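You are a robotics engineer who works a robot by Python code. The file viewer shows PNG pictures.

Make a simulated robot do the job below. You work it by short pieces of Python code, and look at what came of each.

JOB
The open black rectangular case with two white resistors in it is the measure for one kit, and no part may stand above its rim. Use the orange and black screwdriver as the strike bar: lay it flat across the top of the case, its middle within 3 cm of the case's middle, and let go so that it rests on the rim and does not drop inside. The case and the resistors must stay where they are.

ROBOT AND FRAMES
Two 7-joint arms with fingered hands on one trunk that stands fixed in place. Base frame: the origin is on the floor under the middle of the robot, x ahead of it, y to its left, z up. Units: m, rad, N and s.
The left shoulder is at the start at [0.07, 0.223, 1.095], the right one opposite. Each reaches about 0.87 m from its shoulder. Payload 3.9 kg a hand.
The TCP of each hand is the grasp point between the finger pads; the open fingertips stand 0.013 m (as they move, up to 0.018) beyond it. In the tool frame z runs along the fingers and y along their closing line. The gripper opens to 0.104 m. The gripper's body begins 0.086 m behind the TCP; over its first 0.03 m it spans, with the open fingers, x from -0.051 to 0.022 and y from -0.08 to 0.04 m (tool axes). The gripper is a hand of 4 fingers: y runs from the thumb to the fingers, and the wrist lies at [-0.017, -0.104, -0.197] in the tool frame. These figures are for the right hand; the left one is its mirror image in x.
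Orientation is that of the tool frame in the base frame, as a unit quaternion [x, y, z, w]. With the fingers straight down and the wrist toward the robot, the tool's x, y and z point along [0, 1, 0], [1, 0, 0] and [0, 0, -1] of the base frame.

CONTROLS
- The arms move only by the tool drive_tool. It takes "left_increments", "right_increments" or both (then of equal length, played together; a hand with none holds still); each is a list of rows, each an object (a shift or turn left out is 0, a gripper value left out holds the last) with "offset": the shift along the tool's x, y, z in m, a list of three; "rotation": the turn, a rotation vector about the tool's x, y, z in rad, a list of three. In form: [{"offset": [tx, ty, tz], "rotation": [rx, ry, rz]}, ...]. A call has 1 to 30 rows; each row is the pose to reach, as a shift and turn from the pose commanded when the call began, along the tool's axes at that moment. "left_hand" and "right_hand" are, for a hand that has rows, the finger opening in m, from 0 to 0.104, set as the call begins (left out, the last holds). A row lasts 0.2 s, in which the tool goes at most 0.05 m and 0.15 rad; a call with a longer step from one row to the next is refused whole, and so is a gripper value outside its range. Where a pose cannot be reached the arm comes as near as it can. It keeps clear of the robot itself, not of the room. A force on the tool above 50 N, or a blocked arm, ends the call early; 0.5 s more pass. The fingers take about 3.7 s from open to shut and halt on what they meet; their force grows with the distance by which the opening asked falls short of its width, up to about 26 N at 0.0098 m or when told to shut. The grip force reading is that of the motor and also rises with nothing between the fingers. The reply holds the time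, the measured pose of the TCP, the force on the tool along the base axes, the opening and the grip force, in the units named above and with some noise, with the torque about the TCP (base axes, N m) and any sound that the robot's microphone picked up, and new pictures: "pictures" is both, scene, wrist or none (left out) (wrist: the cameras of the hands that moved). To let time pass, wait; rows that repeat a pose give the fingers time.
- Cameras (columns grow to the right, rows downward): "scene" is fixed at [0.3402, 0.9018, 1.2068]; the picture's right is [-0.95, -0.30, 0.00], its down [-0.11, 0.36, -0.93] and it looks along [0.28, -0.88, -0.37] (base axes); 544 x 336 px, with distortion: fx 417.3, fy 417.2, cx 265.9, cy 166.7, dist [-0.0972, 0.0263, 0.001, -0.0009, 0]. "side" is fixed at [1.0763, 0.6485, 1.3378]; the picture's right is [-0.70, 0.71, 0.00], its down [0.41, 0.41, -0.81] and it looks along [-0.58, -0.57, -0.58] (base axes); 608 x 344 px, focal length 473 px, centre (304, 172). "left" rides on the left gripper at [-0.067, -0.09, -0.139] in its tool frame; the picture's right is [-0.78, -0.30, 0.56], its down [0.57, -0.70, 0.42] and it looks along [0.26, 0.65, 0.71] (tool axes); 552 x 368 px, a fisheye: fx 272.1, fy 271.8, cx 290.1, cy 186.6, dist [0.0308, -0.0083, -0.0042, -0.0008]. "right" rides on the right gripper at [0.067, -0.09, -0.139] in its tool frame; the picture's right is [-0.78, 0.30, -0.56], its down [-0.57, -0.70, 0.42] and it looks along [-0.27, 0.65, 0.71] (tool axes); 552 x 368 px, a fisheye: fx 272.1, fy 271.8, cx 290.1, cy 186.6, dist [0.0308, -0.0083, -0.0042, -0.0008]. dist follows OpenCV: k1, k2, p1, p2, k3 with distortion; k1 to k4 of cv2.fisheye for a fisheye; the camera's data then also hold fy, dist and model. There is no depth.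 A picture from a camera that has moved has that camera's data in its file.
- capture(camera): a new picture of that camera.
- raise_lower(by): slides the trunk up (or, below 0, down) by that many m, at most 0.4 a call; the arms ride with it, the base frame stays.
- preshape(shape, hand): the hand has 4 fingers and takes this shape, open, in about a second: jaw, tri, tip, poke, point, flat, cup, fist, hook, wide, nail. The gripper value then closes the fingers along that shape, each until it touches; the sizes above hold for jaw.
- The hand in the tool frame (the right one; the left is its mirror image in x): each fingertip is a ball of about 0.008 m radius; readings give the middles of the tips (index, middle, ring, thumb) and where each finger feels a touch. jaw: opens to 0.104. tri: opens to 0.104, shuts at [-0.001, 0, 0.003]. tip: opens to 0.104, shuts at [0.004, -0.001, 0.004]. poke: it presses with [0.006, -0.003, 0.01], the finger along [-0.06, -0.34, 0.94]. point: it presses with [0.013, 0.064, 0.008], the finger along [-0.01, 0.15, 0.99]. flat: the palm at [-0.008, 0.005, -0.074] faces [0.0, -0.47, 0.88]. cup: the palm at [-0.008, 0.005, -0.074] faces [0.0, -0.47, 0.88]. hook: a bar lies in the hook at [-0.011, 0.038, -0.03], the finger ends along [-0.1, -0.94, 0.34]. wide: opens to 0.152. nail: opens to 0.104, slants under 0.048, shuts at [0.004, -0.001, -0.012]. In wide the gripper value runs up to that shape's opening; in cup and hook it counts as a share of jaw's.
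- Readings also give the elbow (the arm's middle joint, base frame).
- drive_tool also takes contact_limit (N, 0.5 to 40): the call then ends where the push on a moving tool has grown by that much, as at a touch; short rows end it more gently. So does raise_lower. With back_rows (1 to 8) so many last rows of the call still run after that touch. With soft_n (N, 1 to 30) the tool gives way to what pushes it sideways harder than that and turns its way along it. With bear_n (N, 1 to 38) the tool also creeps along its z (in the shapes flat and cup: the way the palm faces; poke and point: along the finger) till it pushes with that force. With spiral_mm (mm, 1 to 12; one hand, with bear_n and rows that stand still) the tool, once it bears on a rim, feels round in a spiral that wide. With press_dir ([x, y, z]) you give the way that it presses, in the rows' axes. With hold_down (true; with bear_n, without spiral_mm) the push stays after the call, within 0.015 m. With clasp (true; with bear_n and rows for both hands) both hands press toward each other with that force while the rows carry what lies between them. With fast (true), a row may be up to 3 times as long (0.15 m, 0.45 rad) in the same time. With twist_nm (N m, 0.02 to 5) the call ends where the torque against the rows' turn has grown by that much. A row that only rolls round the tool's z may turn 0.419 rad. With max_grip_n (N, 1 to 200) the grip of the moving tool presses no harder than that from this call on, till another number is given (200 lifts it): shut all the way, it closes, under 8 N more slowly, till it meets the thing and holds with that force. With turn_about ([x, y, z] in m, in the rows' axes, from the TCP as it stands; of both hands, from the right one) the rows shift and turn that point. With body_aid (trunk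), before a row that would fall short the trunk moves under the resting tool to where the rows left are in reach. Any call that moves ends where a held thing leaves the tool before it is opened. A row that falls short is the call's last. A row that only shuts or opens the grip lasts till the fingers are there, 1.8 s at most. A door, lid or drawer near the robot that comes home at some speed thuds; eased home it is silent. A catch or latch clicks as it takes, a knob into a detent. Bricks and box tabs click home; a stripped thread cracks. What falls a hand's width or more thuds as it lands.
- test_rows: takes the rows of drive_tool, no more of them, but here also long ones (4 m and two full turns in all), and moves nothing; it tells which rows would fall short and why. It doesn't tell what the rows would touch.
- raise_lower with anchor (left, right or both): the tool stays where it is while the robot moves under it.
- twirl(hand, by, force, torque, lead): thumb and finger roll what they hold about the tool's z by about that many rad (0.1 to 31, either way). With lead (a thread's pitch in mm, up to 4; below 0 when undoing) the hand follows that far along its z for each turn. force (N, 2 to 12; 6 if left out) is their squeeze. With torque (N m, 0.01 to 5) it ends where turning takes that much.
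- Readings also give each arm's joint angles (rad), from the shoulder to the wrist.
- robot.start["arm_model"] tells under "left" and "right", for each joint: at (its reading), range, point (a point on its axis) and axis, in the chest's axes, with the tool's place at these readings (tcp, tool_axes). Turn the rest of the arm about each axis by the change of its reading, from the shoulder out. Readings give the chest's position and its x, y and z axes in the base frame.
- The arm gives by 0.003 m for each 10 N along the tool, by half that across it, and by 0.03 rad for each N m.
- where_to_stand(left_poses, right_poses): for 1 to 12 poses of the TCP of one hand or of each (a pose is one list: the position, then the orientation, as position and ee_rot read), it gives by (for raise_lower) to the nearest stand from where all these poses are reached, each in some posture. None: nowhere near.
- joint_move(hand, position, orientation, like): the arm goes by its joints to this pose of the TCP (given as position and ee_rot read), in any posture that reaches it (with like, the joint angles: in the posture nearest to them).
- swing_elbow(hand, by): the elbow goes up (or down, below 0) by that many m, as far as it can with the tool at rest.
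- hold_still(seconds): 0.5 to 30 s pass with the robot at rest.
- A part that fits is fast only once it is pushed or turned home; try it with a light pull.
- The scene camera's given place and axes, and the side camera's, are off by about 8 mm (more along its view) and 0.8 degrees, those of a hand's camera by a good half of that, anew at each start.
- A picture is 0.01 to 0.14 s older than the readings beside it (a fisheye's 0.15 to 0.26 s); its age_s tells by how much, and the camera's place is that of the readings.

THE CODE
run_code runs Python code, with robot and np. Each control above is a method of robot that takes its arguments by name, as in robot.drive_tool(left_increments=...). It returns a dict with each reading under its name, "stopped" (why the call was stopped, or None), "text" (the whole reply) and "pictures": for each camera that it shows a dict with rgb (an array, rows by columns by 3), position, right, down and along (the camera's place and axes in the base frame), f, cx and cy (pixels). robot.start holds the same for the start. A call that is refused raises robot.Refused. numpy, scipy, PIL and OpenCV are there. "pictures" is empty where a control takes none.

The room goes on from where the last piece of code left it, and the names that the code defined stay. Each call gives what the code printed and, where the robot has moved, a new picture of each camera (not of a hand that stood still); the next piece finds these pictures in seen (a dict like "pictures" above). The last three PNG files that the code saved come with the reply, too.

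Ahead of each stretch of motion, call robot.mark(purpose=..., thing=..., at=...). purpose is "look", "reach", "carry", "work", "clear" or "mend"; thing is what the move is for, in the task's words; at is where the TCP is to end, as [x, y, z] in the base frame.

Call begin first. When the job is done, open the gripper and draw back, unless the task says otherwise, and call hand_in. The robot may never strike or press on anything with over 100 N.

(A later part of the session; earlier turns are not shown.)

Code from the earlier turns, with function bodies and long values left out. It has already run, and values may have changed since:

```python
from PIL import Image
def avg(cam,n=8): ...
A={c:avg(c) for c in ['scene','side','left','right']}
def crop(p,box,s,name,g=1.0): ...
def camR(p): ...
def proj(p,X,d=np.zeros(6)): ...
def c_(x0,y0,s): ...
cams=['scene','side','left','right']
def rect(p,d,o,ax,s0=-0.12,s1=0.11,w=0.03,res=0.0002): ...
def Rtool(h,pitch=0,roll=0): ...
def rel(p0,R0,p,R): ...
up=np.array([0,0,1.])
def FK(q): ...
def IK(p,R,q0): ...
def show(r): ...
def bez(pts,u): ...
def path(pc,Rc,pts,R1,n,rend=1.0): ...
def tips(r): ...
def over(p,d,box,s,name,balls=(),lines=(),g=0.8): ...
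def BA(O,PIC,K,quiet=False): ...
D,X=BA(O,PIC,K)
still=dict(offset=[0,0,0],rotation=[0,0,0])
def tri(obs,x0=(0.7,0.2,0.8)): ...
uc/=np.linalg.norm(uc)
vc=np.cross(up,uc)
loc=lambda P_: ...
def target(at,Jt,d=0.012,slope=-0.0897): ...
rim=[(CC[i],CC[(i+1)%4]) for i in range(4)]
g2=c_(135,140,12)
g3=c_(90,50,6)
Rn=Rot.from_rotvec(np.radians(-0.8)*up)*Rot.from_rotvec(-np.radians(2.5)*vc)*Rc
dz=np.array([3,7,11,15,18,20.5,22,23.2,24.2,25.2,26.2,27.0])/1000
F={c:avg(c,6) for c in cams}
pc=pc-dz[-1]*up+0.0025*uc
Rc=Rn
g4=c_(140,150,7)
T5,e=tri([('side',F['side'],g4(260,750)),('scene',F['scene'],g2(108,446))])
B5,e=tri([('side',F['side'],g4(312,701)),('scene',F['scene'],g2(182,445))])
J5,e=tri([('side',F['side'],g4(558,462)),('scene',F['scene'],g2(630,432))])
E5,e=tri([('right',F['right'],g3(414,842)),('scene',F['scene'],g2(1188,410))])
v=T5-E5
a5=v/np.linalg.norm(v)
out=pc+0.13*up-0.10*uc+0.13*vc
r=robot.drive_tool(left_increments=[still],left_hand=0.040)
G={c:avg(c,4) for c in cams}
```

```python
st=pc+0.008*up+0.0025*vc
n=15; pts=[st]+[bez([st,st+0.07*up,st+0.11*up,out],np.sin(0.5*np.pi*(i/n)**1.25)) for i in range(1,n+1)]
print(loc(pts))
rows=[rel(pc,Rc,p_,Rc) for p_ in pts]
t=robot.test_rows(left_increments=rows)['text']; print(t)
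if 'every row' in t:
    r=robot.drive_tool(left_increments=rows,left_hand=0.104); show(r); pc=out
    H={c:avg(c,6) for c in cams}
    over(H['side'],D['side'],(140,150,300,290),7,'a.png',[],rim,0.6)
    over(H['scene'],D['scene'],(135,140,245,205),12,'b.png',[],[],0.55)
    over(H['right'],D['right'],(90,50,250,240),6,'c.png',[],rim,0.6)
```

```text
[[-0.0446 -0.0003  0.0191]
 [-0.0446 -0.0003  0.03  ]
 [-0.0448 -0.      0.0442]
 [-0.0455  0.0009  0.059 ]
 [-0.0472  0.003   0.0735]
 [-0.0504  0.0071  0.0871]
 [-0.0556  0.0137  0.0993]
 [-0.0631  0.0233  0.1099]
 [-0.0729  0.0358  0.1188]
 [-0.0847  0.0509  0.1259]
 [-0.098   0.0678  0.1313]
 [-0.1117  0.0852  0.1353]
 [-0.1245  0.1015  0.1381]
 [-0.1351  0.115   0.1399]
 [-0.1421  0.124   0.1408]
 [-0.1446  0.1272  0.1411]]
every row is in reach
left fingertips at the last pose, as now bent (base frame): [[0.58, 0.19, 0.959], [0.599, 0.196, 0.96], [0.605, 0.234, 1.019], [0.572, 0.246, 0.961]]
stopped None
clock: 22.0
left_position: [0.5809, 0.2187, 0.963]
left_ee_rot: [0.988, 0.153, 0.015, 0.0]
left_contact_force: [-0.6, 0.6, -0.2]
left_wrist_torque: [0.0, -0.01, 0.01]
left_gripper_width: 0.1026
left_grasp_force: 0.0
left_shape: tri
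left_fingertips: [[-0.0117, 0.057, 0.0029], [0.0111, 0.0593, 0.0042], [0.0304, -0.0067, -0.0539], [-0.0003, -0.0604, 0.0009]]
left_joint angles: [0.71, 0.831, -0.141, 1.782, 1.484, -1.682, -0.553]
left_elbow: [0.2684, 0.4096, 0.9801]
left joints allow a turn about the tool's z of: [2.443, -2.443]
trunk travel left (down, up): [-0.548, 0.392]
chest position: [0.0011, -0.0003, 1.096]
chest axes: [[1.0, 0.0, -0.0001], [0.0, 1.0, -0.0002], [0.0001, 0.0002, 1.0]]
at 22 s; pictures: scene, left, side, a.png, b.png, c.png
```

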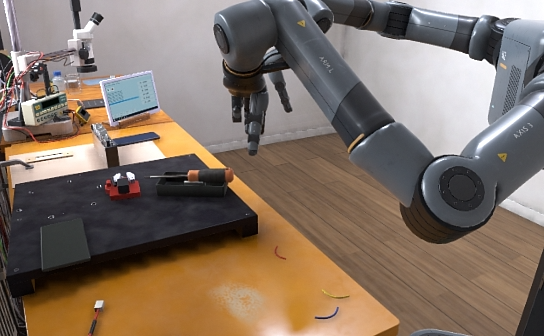

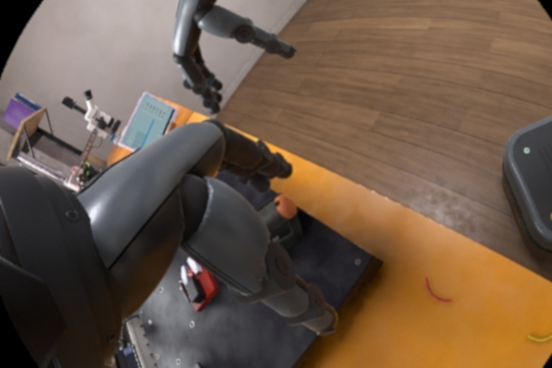

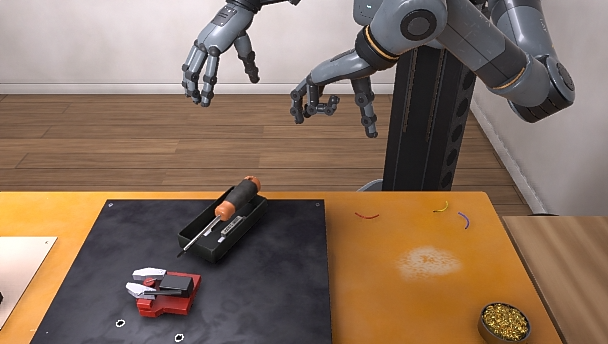

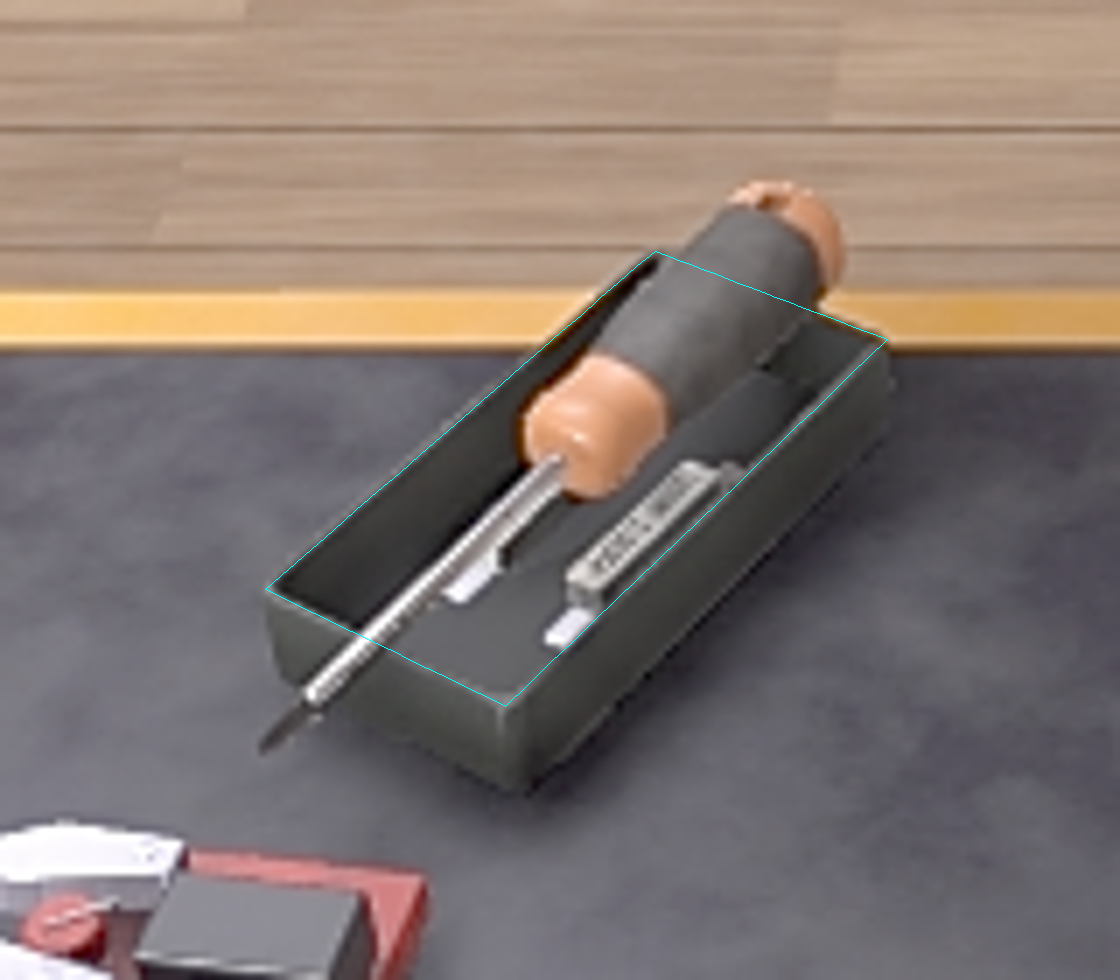

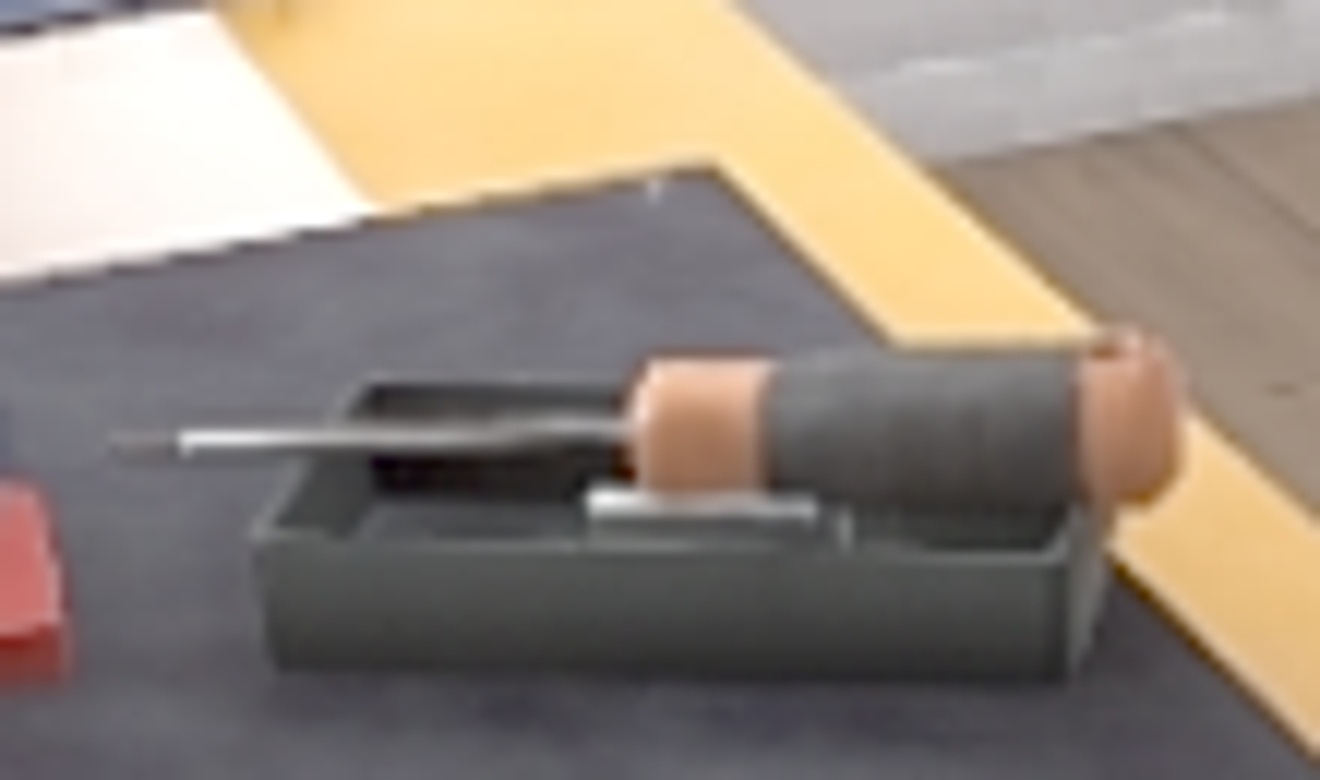

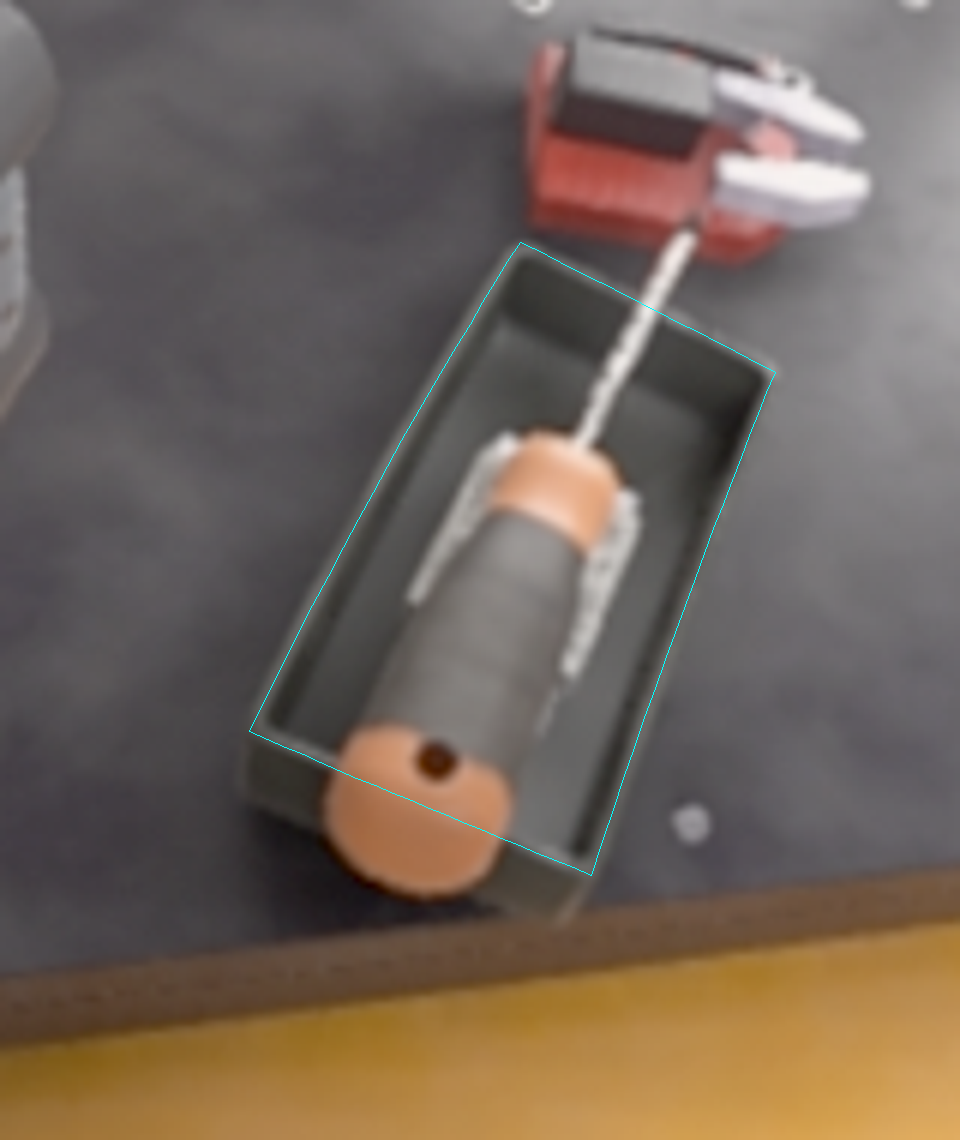

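```python
T6,e=tri([('side',H['side'],g4(260,751)),('scene',H['scene'],g2(108,446))])
E6,e=tri([('right',H['right'],g3(408,842)),('scene',H['scene'],g2(1187,420))])
v=T6-E6; print('tip',loc(T6),'end',loc(E6),'middle',loc((T6+E6)/2),'tilt',np.degrees(np.arcsin(v[2]/np.linalg.norm(v))))
Image.fromarray(np.vstack([A['side']['rgb'][170:,80:560],H['side']['rgb'][170:,80:560]])).resize((1440,1044),Image.BICUBIC).save('a.png')
```

```text
tip [0.1127 0.0004 0.0021] end [-0.0891 -0.0006  0.0131] middle [ 0.0118 -0.0001  0.0076] tilt -3.1251555089837204
at 22 s; pictures: a.png
```

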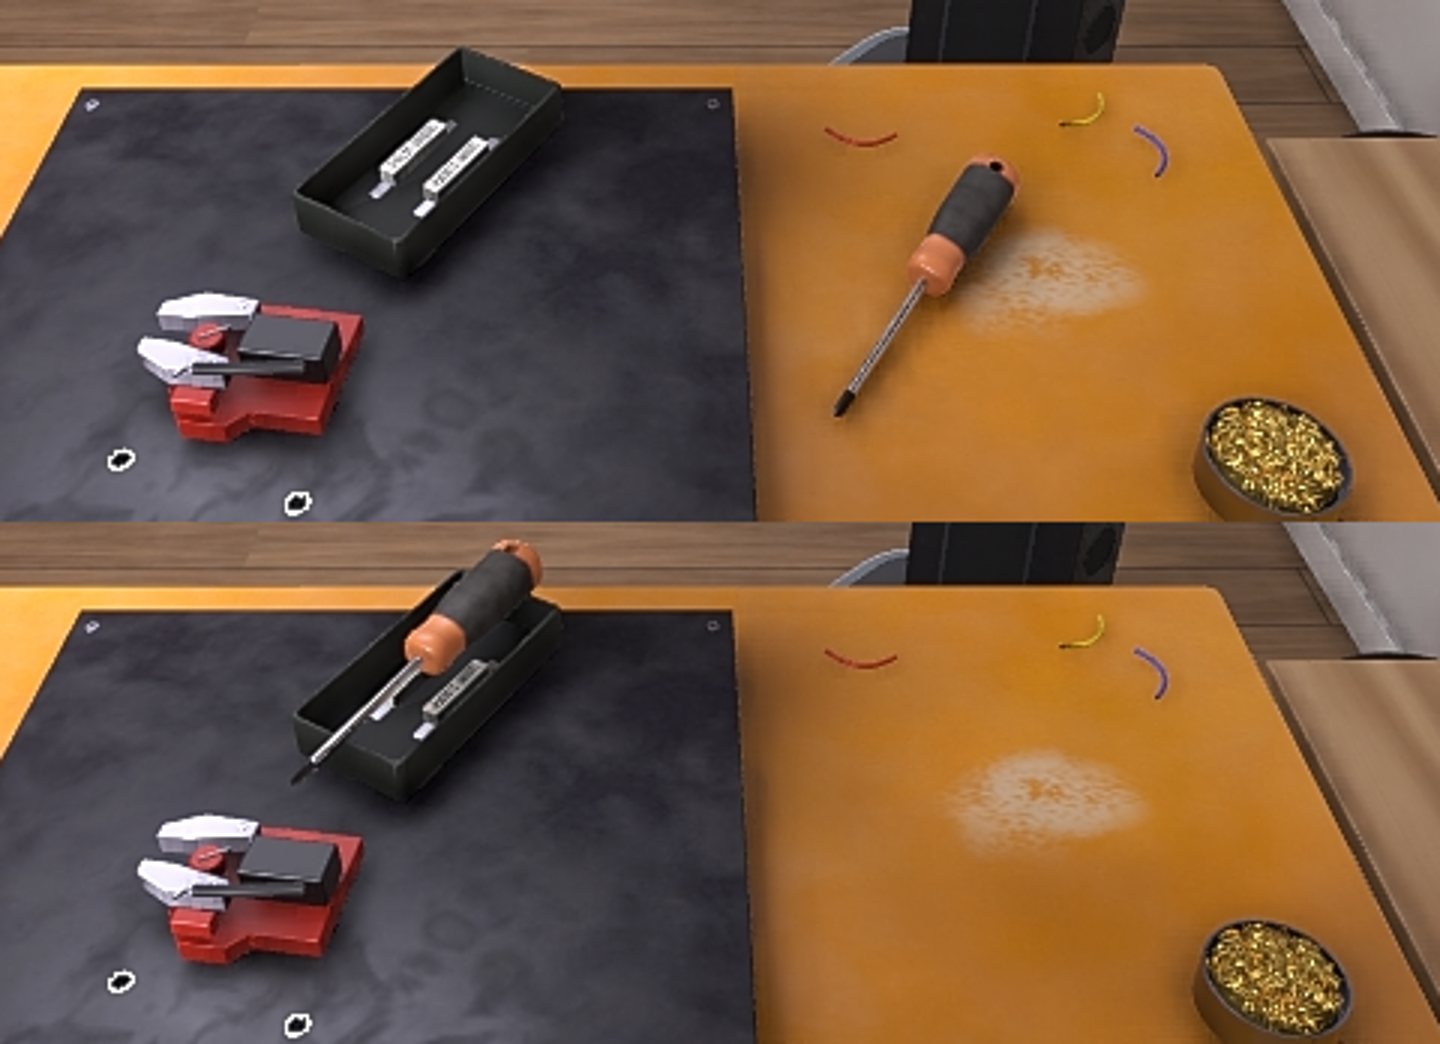

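Request:
hand_in()

```text
Handed in.
```

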